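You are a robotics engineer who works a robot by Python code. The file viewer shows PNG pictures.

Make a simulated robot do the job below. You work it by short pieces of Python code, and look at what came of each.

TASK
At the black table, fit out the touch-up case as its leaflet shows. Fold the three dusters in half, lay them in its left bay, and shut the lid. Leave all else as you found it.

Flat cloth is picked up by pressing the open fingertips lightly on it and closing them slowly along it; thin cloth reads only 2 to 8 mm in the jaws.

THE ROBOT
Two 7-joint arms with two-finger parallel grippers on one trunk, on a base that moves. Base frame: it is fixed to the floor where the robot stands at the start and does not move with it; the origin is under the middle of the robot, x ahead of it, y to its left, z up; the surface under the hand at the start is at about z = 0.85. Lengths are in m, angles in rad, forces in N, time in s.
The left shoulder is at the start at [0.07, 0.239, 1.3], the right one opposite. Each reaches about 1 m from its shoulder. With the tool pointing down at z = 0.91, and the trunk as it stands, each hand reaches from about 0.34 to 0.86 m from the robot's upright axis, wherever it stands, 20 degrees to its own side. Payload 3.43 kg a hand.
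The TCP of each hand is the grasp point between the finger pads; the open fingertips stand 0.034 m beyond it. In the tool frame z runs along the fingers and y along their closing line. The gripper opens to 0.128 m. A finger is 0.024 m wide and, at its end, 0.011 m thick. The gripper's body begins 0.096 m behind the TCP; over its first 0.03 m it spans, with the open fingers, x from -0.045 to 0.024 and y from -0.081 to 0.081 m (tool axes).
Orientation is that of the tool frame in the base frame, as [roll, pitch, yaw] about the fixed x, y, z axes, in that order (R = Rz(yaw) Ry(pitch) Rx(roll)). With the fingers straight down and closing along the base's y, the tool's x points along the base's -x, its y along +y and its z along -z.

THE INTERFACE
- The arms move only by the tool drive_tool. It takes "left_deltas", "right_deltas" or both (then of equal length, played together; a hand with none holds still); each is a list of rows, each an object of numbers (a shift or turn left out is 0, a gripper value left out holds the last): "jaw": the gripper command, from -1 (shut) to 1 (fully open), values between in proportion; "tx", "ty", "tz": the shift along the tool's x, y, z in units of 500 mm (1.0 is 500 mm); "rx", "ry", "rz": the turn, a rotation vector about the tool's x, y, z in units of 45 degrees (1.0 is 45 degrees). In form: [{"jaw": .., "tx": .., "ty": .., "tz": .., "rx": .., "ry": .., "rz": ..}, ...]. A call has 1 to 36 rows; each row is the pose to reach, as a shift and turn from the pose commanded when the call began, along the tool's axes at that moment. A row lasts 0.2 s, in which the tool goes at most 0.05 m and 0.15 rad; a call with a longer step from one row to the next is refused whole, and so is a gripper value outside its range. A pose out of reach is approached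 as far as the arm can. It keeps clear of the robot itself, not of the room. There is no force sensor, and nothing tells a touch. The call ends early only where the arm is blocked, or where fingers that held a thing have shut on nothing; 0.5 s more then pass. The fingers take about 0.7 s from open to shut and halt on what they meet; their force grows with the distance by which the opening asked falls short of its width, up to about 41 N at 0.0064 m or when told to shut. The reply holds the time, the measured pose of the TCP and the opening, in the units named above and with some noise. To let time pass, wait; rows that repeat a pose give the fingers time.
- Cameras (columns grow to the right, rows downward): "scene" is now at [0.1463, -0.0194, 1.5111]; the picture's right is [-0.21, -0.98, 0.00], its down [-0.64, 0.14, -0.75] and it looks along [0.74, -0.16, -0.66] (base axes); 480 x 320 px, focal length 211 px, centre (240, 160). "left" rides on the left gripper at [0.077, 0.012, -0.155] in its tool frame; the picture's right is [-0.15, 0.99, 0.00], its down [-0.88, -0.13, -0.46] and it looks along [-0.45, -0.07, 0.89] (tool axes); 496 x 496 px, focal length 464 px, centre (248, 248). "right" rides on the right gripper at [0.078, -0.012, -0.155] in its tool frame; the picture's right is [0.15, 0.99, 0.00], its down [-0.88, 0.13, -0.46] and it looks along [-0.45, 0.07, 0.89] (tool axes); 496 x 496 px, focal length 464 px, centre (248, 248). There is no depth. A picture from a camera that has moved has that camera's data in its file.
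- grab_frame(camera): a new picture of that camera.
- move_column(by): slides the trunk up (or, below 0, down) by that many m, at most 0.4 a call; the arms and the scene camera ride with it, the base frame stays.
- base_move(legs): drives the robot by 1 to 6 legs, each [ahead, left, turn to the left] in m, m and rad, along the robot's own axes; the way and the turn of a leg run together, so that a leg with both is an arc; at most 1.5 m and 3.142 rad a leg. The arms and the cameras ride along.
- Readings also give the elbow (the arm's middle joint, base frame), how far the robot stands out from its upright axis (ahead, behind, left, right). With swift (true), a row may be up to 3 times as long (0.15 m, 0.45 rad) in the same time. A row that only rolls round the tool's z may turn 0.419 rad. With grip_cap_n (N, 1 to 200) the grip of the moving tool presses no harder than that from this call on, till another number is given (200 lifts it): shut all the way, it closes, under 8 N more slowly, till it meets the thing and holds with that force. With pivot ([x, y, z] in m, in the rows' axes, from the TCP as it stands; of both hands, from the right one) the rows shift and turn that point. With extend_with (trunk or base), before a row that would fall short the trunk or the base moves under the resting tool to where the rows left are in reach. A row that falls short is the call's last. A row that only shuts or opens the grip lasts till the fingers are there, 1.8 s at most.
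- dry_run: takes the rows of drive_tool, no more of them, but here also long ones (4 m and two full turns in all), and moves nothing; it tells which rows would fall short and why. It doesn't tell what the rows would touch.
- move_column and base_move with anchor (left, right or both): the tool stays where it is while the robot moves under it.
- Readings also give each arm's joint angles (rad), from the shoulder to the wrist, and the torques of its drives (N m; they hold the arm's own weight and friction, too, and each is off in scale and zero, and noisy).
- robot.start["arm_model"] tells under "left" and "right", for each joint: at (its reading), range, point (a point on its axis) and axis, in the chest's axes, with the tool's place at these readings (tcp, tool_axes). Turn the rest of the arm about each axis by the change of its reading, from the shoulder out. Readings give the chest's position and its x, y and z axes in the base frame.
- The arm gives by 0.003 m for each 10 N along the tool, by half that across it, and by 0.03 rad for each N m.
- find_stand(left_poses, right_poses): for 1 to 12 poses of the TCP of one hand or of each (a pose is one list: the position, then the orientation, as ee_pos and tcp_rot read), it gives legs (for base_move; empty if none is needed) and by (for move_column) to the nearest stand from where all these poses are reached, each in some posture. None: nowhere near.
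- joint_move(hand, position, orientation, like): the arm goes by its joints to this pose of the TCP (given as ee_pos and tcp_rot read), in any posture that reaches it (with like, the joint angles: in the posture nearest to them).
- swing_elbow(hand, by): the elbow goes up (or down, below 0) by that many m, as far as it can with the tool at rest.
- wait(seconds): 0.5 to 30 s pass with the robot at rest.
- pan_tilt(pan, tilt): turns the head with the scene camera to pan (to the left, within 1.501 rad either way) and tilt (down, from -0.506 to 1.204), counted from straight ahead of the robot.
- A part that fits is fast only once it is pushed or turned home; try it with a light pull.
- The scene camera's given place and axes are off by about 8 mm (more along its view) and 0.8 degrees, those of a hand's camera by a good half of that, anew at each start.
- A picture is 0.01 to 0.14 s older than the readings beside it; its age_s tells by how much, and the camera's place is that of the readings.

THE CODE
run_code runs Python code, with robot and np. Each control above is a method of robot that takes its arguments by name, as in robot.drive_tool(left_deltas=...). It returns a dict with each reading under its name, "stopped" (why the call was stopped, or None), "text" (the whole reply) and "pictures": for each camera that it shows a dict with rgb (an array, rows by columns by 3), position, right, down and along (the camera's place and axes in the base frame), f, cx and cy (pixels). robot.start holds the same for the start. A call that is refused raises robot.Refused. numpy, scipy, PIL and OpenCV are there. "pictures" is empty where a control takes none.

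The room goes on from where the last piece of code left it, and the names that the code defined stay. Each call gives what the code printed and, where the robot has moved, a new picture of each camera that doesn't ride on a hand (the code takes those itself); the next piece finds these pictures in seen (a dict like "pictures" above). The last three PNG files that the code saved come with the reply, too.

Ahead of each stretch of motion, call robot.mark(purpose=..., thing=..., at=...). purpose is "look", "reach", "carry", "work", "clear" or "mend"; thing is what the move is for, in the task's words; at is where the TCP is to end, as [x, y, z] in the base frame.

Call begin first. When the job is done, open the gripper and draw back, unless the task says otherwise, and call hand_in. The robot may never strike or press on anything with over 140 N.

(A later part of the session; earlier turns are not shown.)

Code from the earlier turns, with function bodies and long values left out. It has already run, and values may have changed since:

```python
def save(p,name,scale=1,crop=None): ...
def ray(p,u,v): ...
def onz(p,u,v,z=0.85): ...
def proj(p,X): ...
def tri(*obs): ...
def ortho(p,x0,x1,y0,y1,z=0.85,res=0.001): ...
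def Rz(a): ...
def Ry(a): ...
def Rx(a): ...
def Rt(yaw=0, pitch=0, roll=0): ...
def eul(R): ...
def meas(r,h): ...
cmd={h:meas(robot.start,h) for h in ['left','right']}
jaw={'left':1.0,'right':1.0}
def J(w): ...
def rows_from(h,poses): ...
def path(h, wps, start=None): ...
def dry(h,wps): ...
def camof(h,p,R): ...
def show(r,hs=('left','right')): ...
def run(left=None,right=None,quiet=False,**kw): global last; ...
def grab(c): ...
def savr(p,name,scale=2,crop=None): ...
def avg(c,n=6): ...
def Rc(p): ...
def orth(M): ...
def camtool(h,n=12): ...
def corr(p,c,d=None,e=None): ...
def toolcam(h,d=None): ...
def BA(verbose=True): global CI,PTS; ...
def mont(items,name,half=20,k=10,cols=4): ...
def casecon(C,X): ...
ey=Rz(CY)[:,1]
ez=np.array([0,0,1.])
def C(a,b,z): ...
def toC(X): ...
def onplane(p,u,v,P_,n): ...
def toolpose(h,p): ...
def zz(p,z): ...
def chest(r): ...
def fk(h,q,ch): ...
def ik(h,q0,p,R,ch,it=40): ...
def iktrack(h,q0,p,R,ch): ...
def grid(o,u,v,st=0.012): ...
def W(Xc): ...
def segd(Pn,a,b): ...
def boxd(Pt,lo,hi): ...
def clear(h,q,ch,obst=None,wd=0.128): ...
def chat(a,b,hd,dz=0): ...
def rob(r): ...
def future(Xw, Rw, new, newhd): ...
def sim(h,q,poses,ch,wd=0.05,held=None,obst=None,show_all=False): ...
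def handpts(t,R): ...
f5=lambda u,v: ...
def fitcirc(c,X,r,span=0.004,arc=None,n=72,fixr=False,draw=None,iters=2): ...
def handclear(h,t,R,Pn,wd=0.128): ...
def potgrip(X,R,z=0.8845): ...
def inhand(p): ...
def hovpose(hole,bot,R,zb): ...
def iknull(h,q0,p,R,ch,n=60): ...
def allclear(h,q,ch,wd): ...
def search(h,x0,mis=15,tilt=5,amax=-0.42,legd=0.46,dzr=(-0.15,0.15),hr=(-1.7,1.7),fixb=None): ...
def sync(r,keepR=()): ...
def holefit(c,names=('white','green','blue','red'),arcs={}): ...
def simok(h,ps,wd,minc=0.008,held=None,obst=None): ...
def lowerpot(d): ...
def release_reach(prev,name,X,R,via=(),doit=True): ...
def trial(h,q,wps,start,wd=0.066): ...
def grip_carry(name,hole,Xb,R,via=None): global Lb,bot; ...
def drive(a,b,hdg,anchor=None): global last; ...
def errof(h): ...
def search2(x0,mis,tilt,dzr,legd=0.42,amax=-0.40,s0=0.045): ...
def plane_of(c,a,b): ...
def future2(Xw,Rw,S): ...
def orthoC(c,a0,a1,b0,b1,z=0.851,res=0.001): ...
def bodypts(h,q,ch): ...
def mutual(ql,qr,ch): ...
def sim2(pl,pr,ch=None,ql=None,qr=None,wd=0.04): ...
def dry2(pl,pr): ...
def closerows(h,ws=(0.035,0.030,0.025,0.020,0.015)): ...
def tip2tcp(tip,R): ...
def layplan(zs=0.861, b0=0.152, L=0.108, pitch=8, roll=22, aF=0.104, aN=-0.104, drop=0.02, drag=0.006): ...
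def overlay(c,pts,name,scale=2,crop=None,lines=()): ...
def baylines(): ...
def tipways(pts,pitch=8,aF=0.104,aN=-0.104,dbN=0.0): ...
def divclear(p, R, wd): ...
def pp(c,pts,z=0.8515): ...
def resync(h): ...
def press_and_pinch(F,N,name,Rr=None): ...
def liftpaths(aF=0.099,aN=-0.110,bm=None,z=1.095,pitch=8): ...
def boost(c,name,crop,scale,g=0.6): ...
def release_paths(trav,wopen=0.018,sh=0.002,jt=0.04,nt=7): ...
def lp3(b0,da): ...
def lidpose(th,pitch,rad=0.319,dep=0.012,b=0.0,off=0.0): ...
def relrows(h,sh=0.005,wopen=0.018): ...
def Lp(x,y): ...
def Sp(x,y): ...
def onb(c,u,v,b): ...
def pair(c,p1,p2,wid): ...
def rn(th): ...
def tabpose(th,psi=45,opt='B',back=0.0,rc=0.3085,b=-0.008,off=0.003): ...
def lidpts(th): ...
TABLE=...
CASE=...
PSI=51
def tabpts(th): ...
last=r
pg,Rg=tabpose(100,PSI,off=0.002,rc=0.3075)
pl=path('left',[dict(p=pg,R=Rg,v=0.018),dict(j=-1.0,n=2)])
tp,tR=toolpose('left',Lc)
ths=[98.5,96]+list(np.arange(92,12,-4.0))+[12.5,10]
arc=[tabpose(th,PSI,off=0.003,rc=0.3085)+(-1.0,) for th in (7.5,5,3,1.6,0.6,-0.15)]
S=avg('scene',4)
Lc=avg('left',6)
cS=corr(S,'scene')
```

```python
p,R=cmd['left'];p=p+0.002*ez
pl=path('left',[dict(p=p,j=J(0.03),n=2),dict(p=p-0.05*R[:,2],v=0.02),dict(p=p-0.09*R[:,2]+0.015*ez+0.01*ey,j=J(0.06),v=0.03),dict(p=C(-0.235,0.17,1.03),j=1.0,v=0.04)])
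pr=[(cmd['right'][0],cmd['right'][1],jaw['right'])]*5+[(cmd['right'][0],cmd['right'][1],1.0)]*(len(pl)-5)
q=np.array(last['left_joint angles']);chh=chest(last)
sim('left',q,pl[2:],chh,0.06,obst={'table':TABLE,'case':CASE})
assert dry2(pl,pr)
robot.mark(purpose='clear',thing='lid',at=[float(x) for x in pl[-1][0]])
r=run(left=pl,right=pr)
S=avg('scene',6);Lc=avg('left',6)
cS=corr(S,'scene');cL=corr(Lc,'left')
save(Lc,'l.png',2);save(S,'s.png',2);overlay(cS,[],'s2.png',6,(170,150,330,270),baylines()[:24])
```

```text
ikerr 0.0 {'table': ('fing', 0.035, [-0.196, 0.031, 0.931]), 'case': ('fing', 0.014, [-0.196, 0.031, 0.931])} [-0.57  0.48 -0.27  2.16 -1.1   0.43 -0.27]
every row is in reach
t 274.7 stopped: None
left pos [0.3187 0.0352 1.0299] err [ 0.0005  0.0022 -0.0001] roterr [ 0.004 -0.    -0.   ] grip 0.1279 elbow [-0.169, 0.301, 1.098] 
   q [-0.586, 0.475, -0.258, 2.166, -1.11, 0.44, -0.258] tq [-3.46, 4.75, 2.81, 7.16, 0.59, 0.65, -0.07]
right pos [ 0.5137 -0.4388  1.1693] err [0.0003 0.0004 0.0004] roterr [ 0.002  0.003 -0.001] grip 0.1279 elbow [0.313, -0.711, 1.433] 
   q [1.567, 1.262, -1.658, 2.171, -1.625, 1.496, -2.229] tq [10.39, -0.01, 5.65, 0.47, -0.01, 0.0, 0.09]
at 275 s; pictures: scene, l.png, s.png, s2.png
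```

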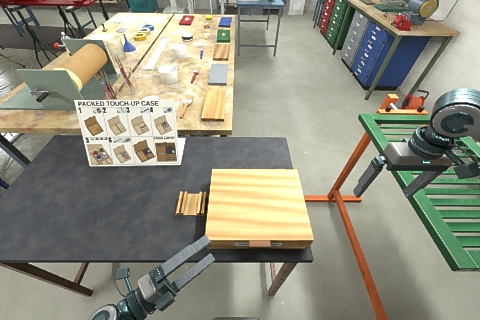

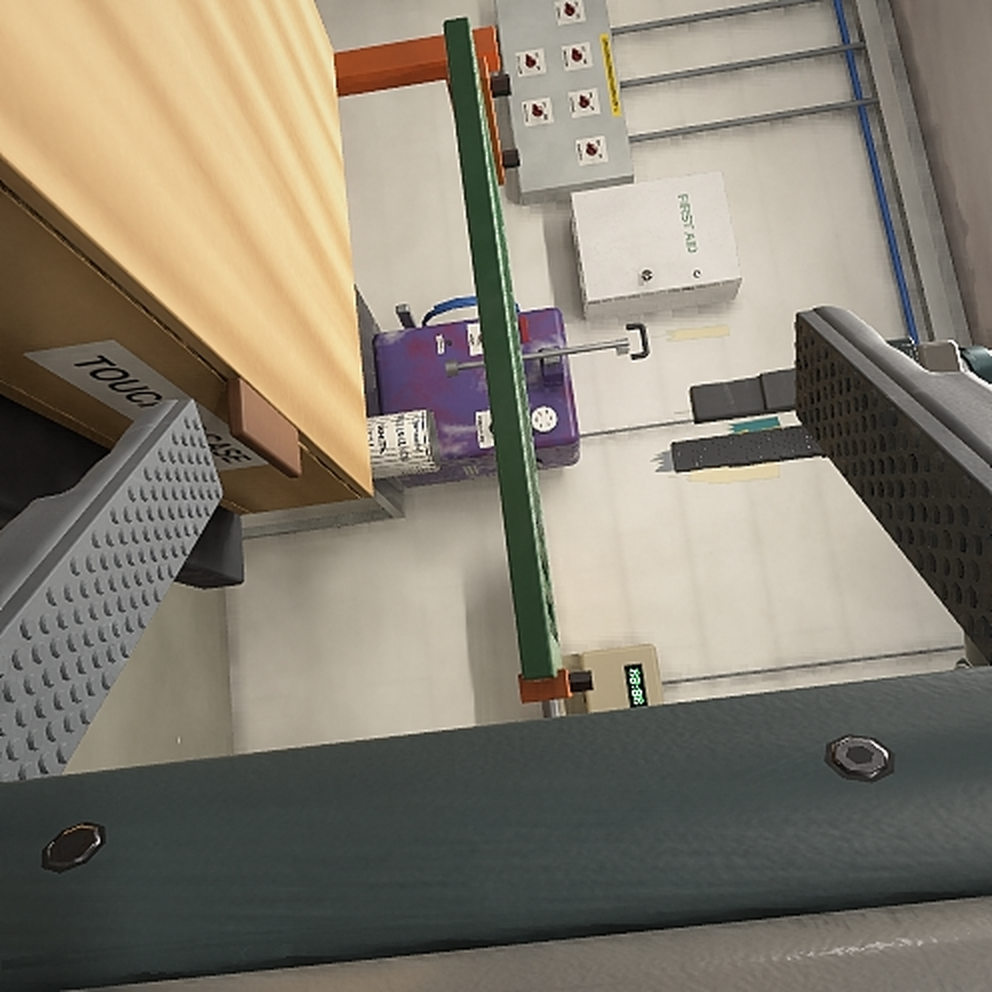

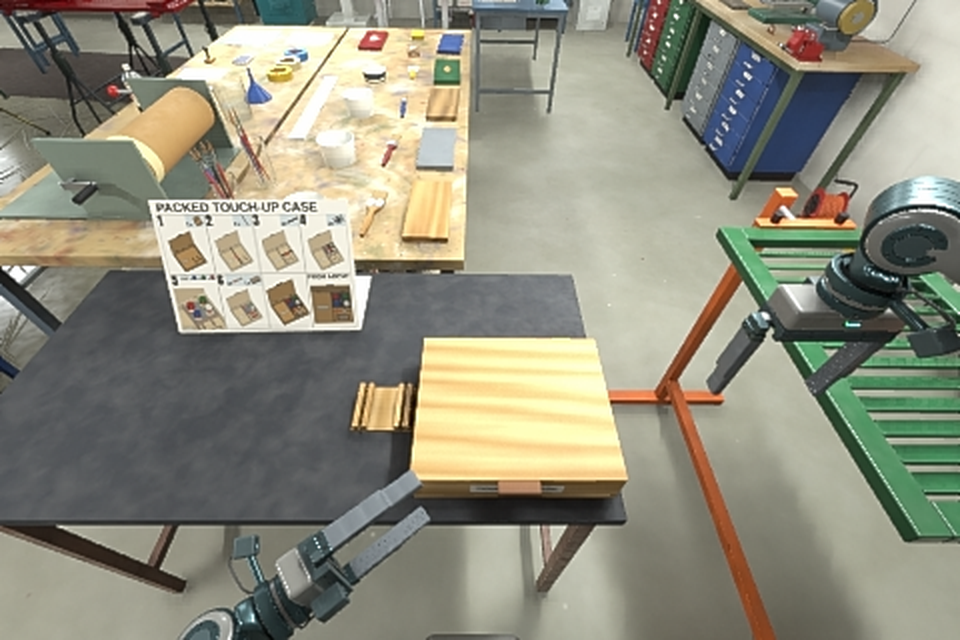

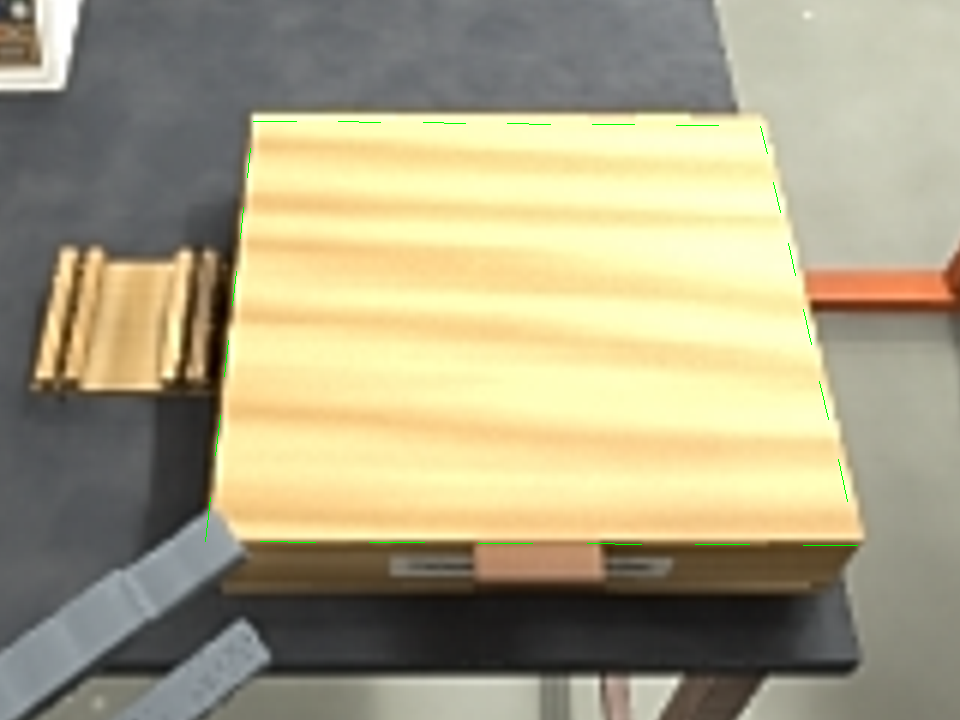

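```python
pl=path('left',[dict(p=C(-0.245,0.26,1.09),v=0.04)])
rr=dry('left',pl)
assert 'every row is in reach' in rr['text']
robot.mark(purpose='clear',thing='lid',at=[float(x) for x in pl[-1][0]])
r=run(left=pl)
S=avg('scene',6);Lc=avg('left',6)
save(Lc,'l.png',2);save(S,'s.png',2)
```

```text
every row is in reach
t 275.8 stopped: None
left pos [0.297  0.1233 1.0901] err [0.0002 0.0023 0.0001] roterr [ 0.005 -0.003 -0.   ] grip 0.1279 elbow [-0.199, 0.359, 1.156] 
   q [-0.733, 0.621, 0.007, 2.288, -0.932, 0.513, -0.213] tq [-5.35, 6.26, 5.72, 6.98, 0.7, 0.57, -0.16]
at 276 s; pictures: scene, l.png, s.png
```

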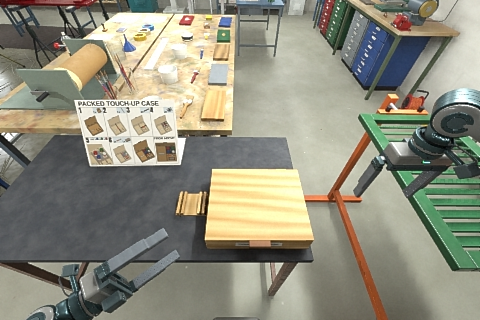

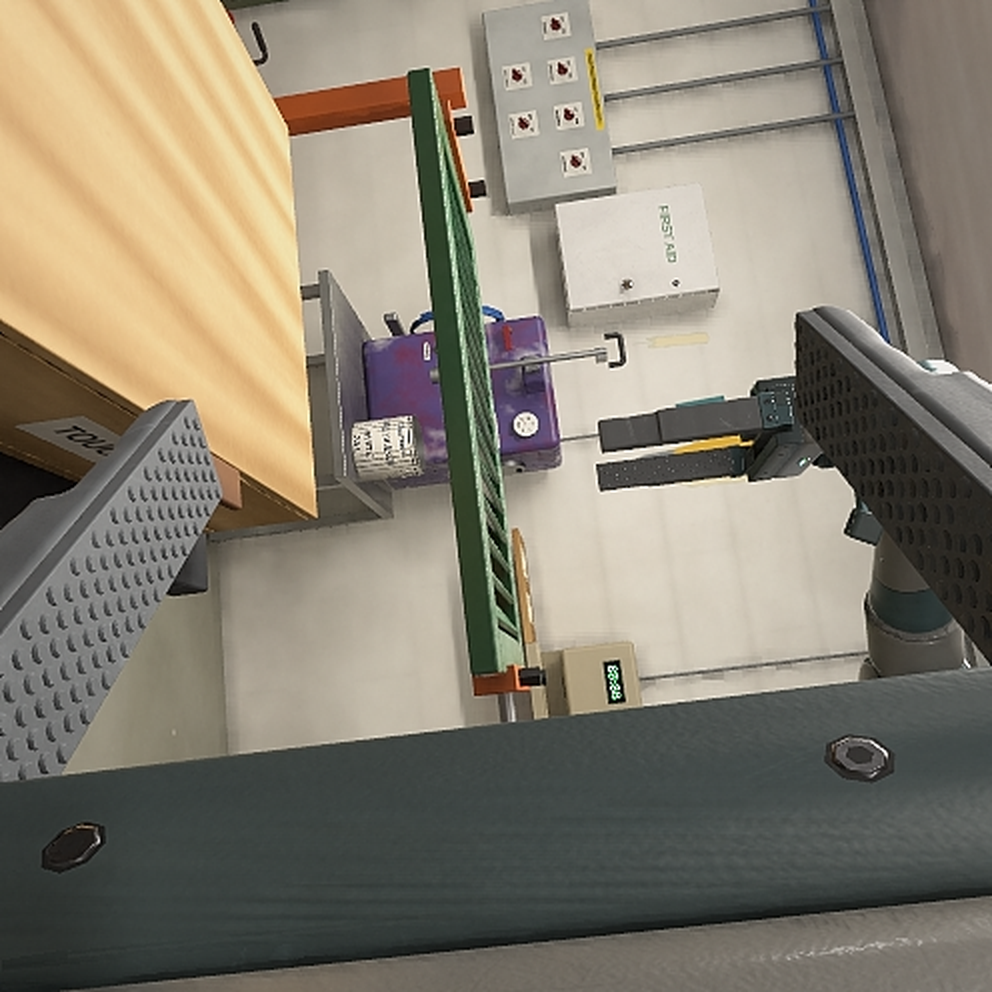

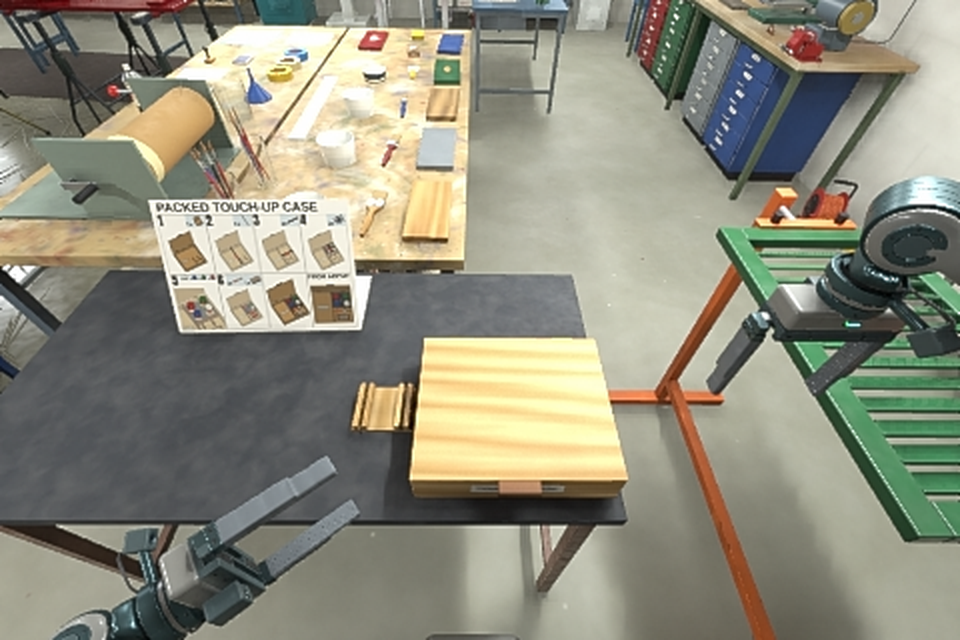

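Request:
hand_in()

```text
Handed in.
```

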